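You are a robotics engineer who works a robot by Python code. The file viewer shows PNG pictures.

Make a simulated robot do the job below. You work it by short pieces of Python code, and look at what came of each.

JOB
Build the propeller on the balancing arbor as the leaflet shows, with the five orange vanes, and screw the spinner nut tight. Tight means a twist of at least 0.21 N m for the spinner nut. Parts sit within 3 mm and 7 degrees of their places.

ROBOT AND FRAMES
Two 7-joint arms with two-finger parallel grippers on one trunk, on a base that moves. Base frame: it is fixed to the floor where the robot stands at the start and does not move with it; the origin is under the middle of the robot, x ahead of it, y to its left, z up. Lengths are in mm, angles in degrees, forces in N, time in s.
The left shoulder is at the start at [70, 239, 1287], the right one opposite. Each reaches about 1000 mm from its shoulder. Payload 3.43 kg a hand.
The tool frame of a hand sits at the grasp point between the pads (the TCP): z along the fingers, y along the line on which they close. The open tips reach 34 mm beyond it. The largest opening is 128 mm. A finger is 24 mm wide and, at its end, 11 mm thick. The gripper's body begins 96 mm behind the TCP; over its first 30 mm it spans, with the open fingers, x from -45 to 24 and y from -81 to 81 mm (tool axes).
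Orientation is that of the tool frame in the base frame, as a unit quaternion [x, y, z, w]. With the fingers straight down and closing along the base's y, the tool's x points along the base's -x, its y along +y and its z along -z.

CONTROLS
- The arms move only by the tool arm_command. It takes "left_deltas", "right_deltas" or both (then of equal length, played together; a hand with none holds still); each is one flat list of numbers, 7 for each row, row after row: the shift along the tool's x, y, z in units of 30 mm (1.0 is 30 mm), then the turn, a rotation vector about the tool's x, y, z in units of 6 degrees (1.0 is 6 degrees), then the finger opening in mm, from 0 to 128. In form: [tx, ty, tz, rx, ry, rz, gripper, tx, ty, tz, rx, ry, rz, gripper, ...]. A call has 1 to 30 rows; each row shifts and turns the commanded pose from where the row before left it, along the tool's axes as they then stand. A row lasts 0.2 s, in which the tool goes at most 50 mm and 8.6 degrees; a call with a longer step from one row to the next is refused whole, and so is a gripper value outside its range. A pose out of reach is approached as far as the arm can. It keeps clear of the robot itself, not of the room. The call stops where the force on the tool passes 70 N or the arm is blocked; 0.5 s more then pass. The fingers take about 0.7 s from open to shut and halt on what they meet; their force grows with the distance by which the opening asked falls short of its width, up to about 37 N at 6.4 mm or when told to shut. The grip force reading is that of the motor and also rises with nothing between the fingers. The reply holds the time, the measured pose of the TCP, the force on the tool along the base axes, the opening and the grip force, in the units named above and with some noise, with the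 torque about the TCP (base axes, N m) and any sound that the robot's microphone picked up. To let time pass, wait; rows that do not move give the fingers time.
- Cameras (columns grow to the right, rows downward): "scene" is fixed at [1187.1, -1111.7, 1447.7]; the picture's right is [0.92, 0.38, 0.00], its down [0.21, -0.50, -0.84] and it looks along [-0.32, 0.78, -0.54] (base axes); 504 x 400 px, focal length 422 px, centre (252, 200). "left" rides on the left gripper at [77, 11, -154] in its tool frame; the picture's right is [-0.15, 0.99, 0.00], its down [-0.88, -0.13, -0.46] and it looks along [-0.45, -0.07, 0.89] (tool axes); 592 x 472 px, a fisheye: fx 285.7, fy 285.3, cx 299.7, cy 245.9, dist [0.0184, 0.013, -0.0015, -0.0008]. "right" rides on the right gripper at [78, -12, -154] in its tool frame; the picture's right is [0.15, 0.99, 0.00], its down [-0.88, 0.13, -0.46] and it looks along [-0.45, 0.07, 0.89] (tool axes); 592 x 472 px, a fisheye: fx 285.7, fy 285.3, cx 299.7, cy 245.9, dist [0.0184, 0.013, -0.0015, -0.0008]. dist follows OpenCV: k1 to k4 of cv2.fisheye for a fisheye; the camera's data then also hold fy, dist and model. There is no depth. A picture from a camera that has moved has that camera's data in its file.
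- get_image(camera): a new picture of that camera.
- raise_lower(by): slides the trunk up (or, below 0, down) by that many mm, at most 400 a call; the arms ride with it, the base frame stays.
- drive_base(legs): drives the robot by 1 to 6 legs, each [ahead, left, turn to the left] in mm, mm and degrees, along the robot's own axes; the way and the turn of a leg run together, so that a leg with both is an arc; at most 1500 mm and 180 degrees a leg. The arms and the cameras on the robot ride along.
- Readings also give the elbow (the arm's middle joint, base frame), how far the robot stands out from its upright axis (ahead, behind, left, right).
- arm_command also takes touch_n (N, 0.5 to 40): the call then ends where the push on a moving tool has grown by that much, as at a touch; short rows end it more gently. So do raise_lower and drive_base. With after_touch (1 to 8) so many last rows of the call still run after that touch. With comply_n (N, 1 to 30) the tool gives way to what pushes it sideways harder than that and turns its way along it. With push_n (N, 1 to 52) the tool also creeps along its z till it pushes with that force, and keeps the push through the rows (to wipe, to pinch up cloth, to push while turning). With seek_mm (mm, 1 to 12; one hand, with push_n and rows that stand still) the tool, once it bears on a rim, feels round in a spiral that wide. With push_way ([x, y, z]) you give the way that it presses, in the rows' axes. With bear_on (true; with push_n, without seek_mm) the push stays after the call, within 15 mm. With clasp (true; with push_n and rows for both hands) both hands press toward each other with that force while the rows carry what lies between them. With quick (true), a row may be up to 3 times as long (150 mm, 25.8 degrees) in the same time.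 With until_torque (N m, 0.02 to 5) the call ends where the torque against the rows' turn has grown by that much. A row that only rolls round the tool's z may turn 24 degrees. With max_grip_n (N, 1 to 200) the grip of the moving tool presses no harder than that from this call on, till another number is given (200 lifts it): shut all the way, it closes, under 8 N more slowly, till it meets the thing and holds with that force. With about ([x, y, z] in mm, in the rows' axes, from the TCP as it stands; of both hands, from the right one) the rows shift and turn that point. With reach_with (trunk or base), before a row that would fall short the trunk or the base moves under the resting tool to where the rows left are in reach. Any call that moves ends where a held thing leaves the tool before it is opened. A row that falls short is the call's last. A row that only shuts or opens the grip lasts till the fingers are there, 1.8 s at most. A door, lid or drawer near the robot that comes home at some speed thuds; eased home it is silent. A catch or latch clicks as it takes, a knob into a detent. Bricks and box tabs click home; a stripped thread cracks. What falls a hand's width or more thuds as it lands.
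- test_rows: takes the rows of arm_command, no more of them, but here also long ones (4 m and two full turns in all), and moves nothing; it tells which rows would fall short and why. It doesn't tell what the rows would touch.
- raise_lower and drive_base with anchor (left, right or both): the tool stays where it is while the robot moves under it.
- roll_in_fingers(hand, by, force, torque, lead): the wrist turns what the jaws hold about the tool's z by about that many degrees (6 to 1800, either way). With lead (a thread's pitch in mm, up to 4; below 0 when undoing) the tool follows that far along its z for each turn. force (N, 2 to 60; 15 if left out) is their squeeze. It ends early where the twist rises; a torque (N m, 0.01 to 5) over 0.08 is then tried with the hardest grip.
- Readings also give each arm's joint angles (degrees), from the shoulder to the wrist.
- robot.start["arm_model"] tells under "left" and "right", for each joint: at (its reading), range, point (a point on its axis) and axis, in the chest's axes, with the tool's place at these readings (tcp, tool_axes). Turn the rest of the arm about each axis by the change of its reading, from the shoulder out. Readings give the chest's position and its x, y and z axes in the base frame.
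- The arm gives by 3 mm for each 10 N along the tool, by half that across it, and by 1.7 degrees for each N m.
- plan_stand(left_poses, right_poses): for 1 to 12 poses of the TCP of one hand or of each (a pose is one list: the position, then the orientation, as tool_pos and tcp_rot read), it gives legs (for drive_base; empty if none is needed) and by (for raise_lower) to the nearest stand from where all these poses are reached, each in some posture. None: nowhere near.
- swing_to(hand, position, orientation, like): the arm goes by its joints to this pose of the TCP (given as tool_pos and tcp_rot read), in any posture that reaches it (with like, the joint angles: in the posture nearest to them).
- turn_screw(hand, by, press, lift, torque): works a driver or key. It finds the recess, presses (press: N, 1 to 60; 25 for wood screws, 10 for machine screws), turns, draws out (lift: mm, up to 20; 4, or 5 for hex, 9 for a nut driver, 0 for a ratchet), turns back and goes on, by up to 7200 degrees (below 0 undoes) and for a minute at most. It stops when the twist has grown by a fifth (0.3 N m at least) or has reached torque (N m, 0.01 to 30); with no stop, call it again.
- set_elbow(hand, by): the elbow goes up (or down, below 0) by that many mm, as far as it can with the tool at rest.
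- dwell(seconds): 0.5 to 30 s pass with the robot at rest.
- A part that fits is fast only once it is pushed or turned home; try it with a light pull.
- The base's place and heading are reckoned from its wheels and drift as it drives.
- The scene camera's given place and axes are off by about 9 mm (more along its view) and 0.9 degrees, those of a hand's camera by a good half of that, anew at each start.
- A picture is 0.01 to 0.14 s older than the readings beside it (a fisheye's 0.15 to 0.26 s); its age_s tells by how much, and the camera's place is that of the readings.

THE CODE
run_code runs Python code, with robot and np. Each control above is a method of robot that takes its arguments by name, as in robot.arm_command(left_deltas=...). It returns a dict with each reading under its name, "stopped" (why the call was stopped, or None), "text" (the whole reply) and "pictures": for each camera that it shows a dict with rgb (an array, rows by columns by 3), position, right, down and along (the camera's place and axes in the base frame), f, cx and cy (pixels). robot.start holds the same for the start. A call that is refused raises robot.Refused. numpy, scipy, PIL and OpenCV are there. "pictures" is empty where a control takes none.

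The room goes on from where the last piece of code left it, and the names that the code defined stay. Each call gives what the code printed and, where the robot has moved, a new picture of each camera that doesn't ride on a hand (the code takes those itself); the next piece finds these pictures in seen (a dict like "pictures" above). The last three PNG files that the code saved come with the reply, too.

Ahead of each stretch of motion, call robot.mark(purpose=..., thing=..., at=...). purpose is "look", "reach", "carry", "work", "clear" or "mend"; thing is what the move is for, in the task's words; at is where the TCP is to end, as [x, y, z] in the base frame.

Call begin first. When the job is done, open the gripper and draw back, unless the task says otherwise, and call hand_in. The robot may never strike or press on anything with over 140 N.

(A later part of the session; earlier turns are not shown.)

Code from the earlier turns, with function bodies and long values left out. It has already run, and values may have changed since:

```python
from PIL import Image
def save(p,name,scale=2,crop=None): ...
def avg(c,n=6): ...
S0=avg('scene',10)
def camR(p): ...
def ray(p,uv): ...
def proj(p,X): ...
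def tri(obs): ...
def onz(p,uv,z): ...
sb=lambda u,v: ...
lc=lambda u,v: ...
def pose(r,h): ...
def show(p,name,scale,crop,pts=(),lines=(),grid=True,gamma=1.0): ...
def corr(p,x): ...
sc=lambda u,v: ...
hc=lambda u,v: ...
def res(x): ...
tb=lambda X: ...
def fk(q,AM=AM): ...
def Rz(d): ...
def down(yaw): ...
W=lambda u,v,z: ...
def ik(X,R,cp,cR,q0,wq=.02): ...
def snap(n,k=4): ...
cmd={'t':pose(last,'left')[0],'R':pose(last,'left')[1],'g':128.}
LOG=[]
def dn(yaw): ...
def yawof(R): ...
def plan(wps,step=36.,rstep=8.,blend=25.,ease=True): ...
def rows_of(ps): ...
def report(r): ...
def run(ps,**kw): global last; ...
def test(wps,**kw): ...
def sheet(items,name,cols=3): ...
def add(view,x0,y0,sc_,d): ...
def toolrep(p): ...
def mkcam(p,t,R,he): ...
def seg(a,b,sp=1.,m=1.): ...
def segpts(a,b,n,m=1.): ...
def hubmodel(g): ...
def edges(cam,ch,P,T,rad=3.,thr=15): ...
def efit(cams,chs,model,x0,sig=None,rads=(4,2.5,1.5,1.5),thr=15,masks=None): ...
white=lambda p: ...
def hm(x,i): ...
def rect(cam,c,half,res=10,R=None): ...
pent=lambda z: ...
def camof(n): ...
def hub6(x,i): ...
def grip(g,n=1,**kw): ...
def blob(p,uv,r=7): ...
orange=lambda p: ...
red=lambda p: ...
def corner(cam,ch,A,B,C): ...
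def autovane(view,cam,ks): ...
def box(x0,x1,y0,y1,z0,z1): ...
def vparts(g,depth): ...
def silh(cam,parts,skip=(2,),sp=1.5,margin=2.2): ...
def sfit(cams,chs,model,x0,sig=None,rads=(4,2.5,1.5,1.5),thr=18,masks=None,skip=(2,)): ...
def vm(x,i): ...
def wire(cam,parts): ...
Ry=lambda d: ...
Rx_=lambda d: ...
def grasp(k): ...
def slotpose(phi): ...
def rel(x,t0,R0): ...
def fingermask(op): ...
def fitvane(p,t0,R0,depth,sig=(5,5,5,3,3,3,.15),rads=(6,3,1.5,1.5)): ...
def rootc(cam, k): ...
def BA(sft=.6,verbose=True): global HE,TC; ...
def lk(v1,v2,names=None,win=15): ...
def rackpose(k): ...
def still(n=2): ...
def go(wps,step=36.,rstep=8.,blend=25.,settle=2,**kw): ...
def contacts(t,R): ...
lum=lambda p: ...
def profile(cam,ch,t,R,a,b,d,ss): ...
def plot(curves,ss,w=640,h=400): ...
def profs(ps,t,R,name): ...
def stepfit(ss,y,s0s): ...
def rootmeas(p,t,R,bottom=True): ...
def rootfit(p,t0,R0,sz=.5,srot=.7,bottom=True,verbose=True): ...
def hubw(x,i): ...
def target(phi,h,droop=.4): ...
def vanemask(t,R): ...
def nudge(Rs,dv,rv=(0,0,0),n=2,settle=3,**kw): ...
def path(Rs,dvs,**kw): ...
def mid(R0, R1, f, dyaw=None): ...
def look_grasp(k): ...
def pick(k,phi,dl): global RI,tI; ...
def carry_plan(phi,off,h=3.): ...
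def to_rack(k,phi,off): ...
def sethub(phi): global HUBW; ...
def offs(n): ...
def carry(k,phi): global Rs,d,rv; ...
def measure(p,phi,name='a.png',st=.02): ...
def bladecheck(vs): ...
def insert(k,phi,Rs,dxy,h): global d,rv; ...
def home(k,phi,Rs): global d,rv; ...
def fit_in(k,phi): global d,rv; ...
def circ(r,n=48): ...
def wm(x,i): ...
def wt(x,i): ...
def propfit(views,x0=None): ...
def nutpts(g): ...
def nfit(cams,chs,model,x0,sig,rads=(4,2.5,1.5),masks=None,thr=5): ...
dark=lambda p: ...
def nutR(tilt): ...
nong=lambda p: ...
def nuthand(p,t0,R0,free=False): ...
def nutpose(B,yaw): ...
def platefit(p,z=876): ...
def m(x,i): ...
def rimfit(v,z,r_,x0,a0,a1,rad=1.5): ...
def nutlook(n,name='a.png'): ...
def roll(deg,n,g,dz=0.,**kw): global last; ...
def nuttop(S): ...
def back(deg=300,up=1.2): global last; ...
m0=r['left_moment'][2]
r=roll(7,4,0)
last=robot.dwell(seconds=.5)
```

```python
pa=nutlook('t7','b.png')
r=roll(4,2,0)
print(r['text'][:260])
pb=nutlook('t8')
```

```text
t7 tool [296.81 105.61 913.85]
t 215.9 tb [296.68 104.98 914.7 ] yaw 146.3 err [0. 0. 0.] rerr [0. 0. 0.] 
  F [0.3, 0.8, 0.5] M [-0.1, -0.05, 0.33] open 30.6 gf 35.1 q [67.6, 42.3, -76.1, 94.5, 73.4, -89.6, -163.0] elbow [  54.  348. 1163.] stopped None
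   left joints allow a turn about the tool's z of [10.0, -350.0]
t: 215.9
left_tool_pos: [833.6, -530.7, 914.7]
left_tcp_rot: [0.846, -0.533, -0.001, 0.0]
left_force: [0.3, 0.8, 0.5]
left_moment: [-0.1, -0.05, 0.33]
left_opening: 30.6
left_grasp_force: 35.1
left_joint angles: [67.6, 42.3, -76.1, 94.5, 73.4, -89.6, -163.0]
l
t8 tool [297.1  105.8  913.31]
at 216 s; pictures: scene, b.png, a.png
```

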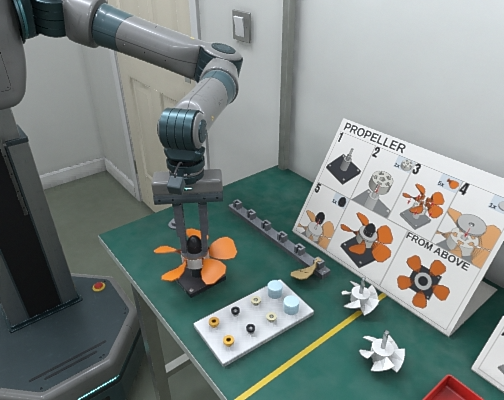

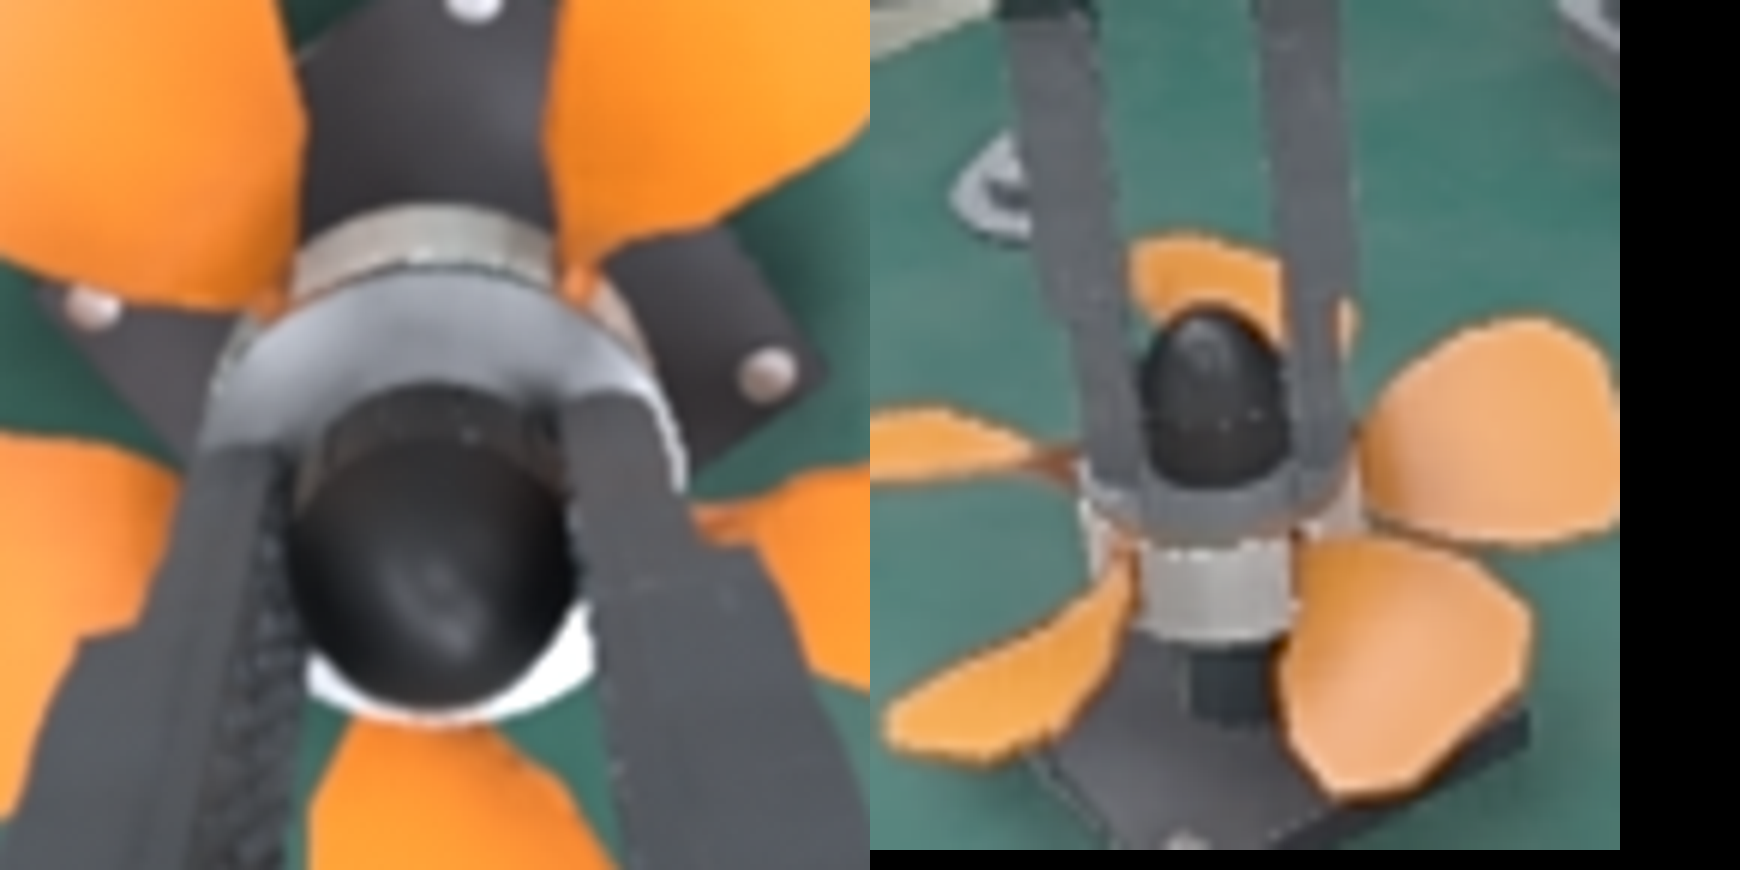

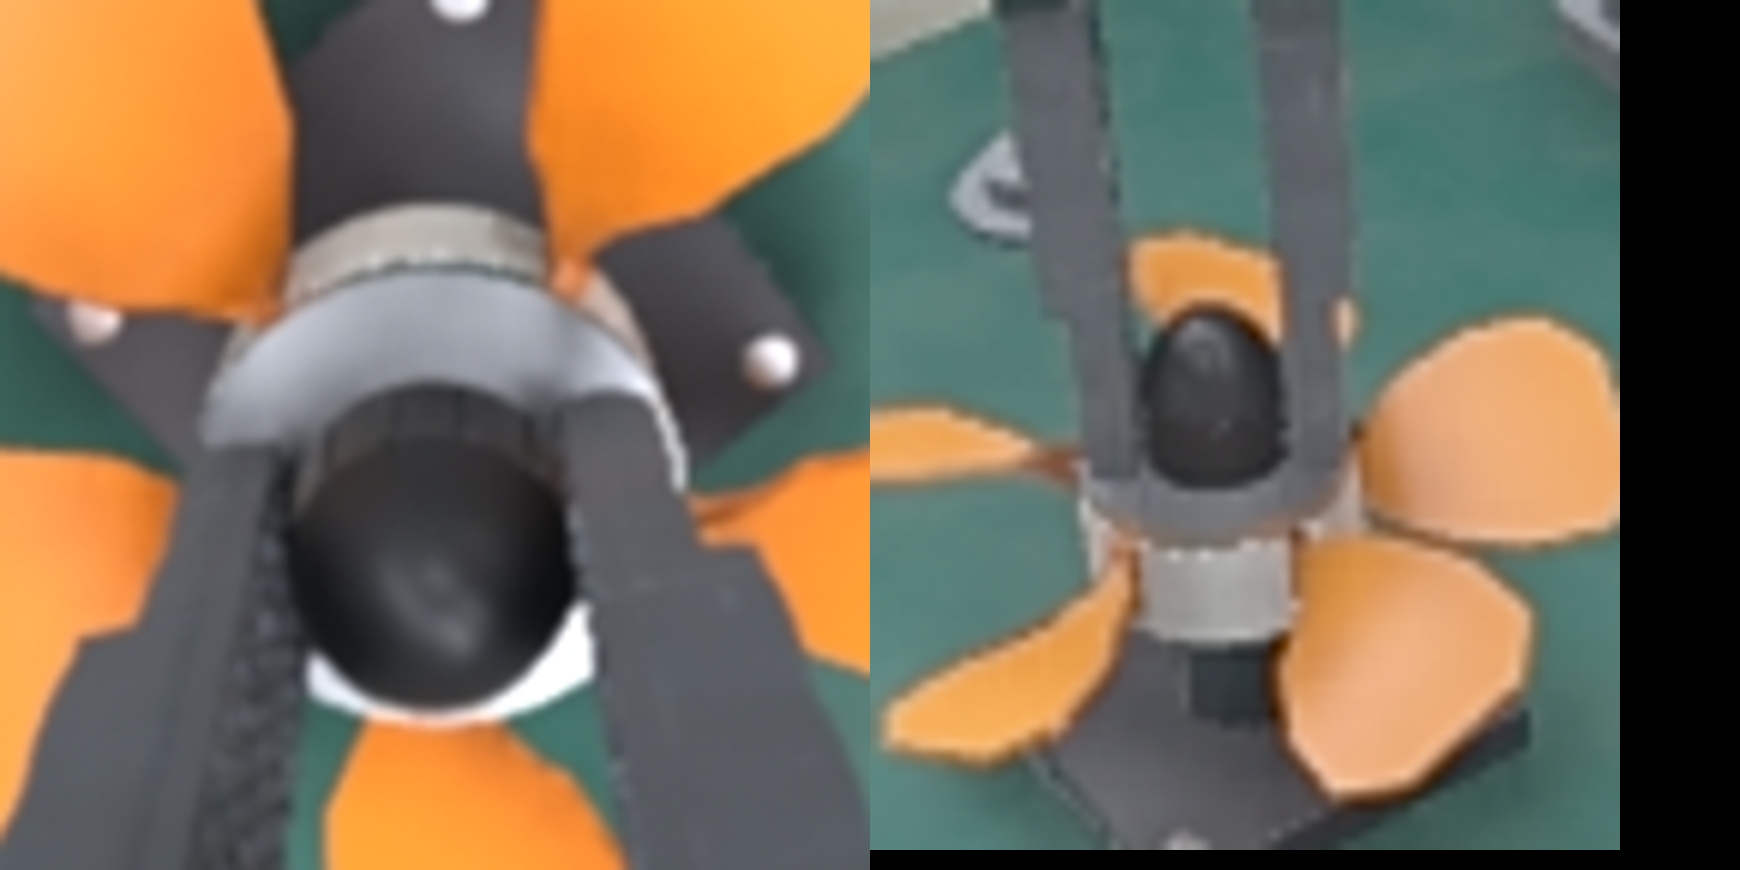

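```python
t=cmd['t']+[0,0,115]
robot.mark(purpose='clear',thing='spinner nut',at=t.tolist())
grip(48)
r=go([(cmd['t']+[0,0,40],None,70),(t,None,100)],step=28,settle=2)
p=snap('end',8);c=camof('end')
xx=propfit(['end'])
rimfit('end',877,29.1,[296.2,106.3],-80,80,3)
save(p,'left.png',2)
show(p['S'],'a.png',6,(140,190,340,330))
df=np.abs(p['S']['rgb'].astype(float)-S0['rgb']).max(2);Image.fromarray(np.clip(df*3,0,255).astype(np.uint8)).resize((1008,800)).save('b.png')
print('largest force read',max(np.linalg.norm(r_['left_force']) for c_,r_ in LOG),[k for c_,r_ in LOG for k in r_ if 'sound' in k or 'heard' in k])
```

```text
t 216.5 tb [297.01 104.83 914.8 ] yaw 145.6 err [ 0.2 -0.3  0.1] rerr [-0.06 -0.1  -0.67] 
  F [1.1, -0.5, 1.0] M [0.02, 0.02, 0.07] open 47.6 gf 0.1 q [67.6, 42.3, -76.2, 94.4, 73.5, -89.6, -163.7] elbow [  54.  348. 1163.] stopped None
   left_mean force [-0.24, -0.05, 0.07]
   right_mean force [-0.27, 0.03, -0.05]
   left joints allow a turn about the tool's z of [10.0, -350.0]
t 218.2 tb [ 298.15  106.43 1029.5 ] yaw 145.6 err [ 2.   0.5 -0.2] rerr [-0.03 -0.25 -0.67] 
  F [0.4, 0.0, -1.0] M [0.02, 0.01, 0.06] open 99.7 gf 0.1 q [76.3, 43.1, -71.9, 97.7, 80.9, -99.7, -161.7] elbow [  67.  351. 1217.] stopped None
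   left_mean force [-0.1, 0.55, 0.28]
   right_mean force [-0.24, -0.26, -0.1]
   left joints allow a turn about the tool's z of [10.0, -330.0]
[[ 0.18  1.61  0.32  0.01]
 [-0.15  1.16 -0.15  0.  ]
 [-0.11  1.36  0.56  0.01]
 [-0.06  1.66  0.27 -0.  ]
 [ 0.15  1.67 -0.17 -0.03]] [0.23 0.1 ] [[296.85 106.94 875.51]] 344 0.12056120835801161
end 877 [296.59 107.24] 60 0.31
largest force read 5.756735185849702 []
at 218 s; pictures: scene, left.png, a.png, b.png
```

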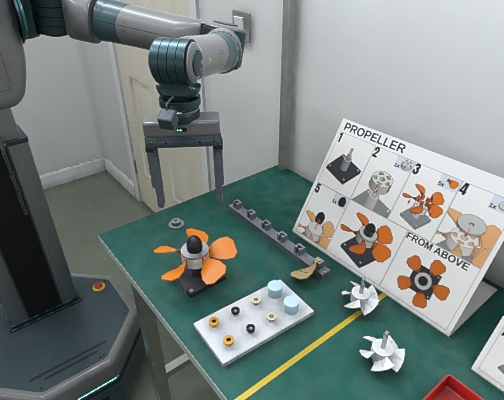

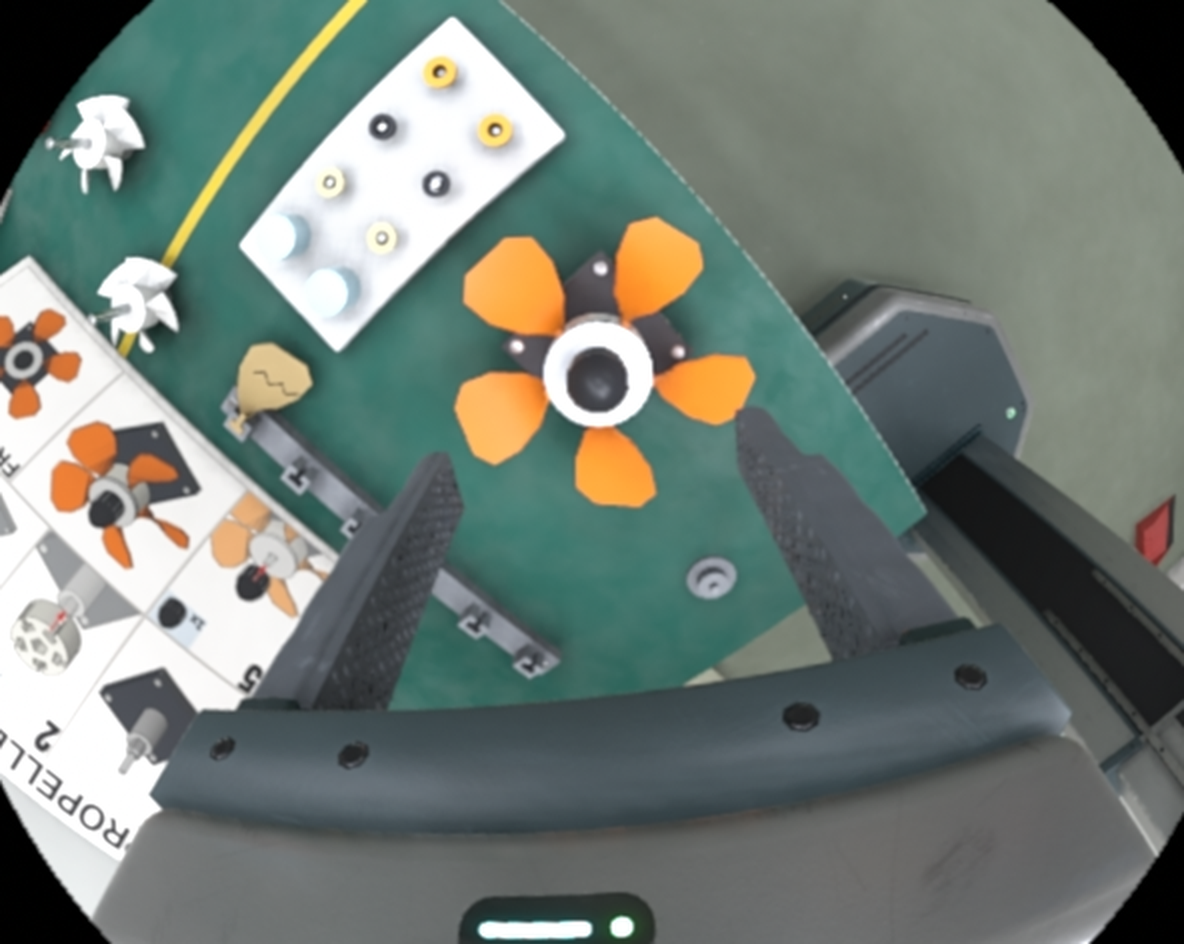

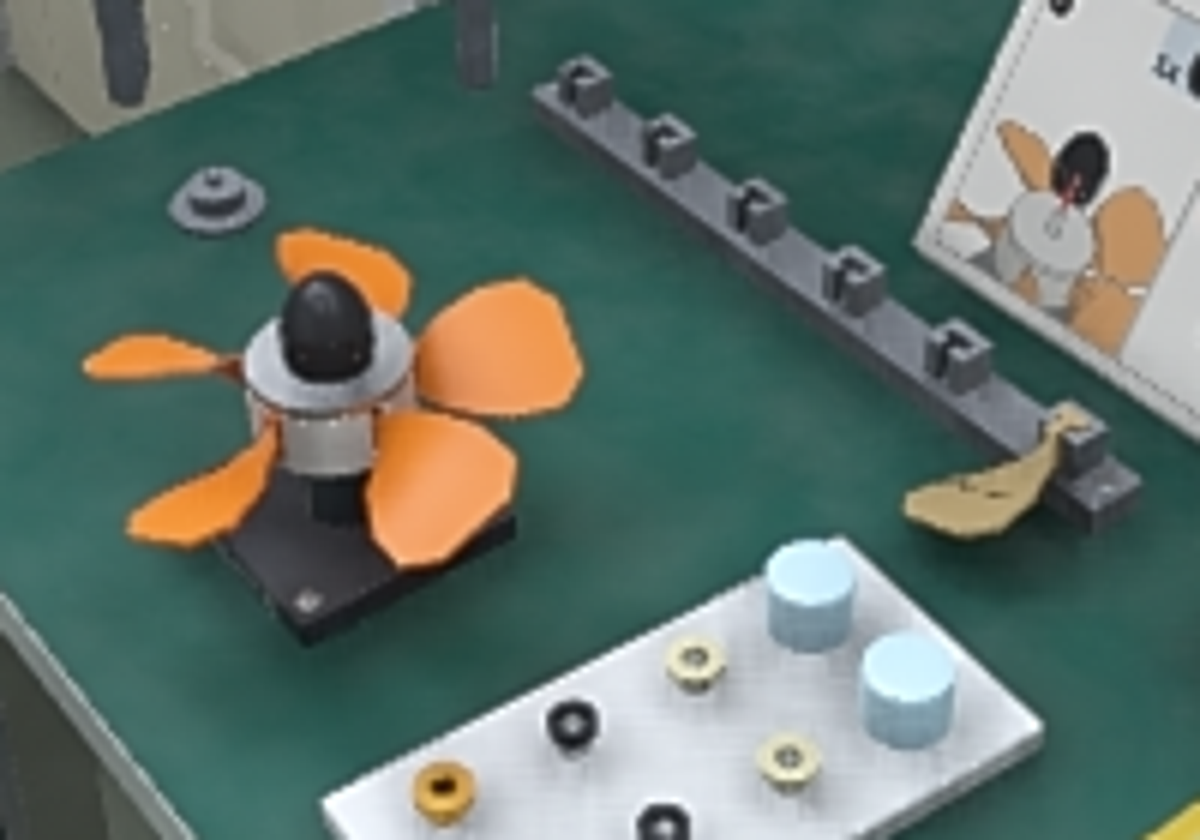

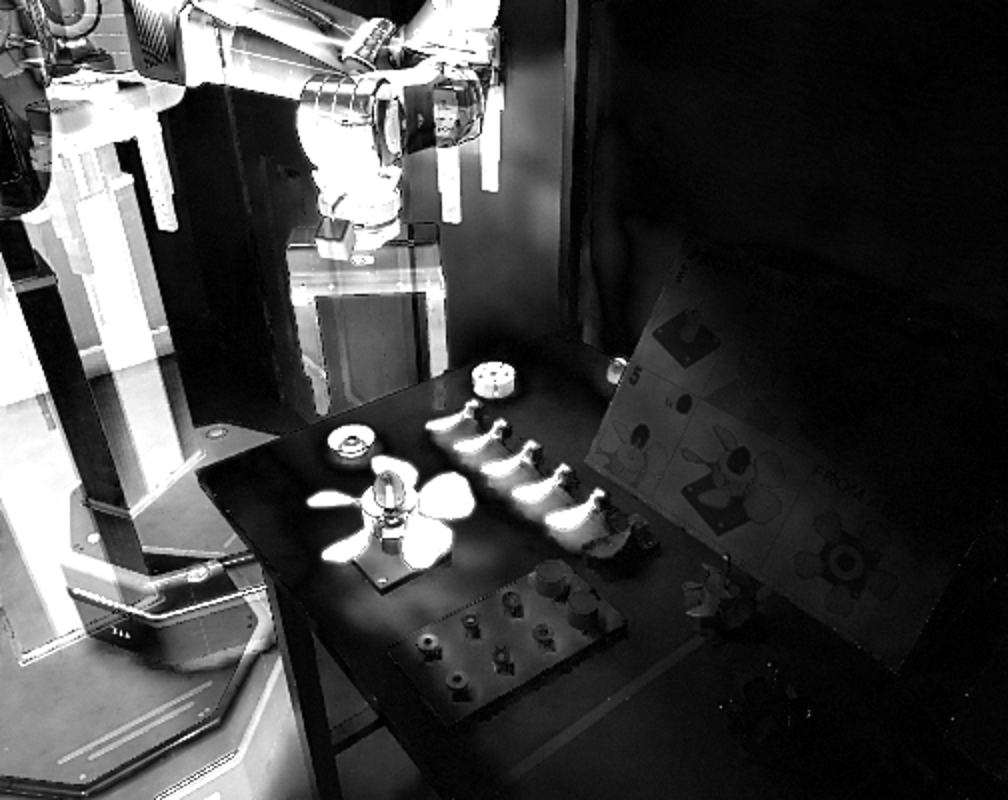

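Request:
hand_in()

```text
Handed in.
```

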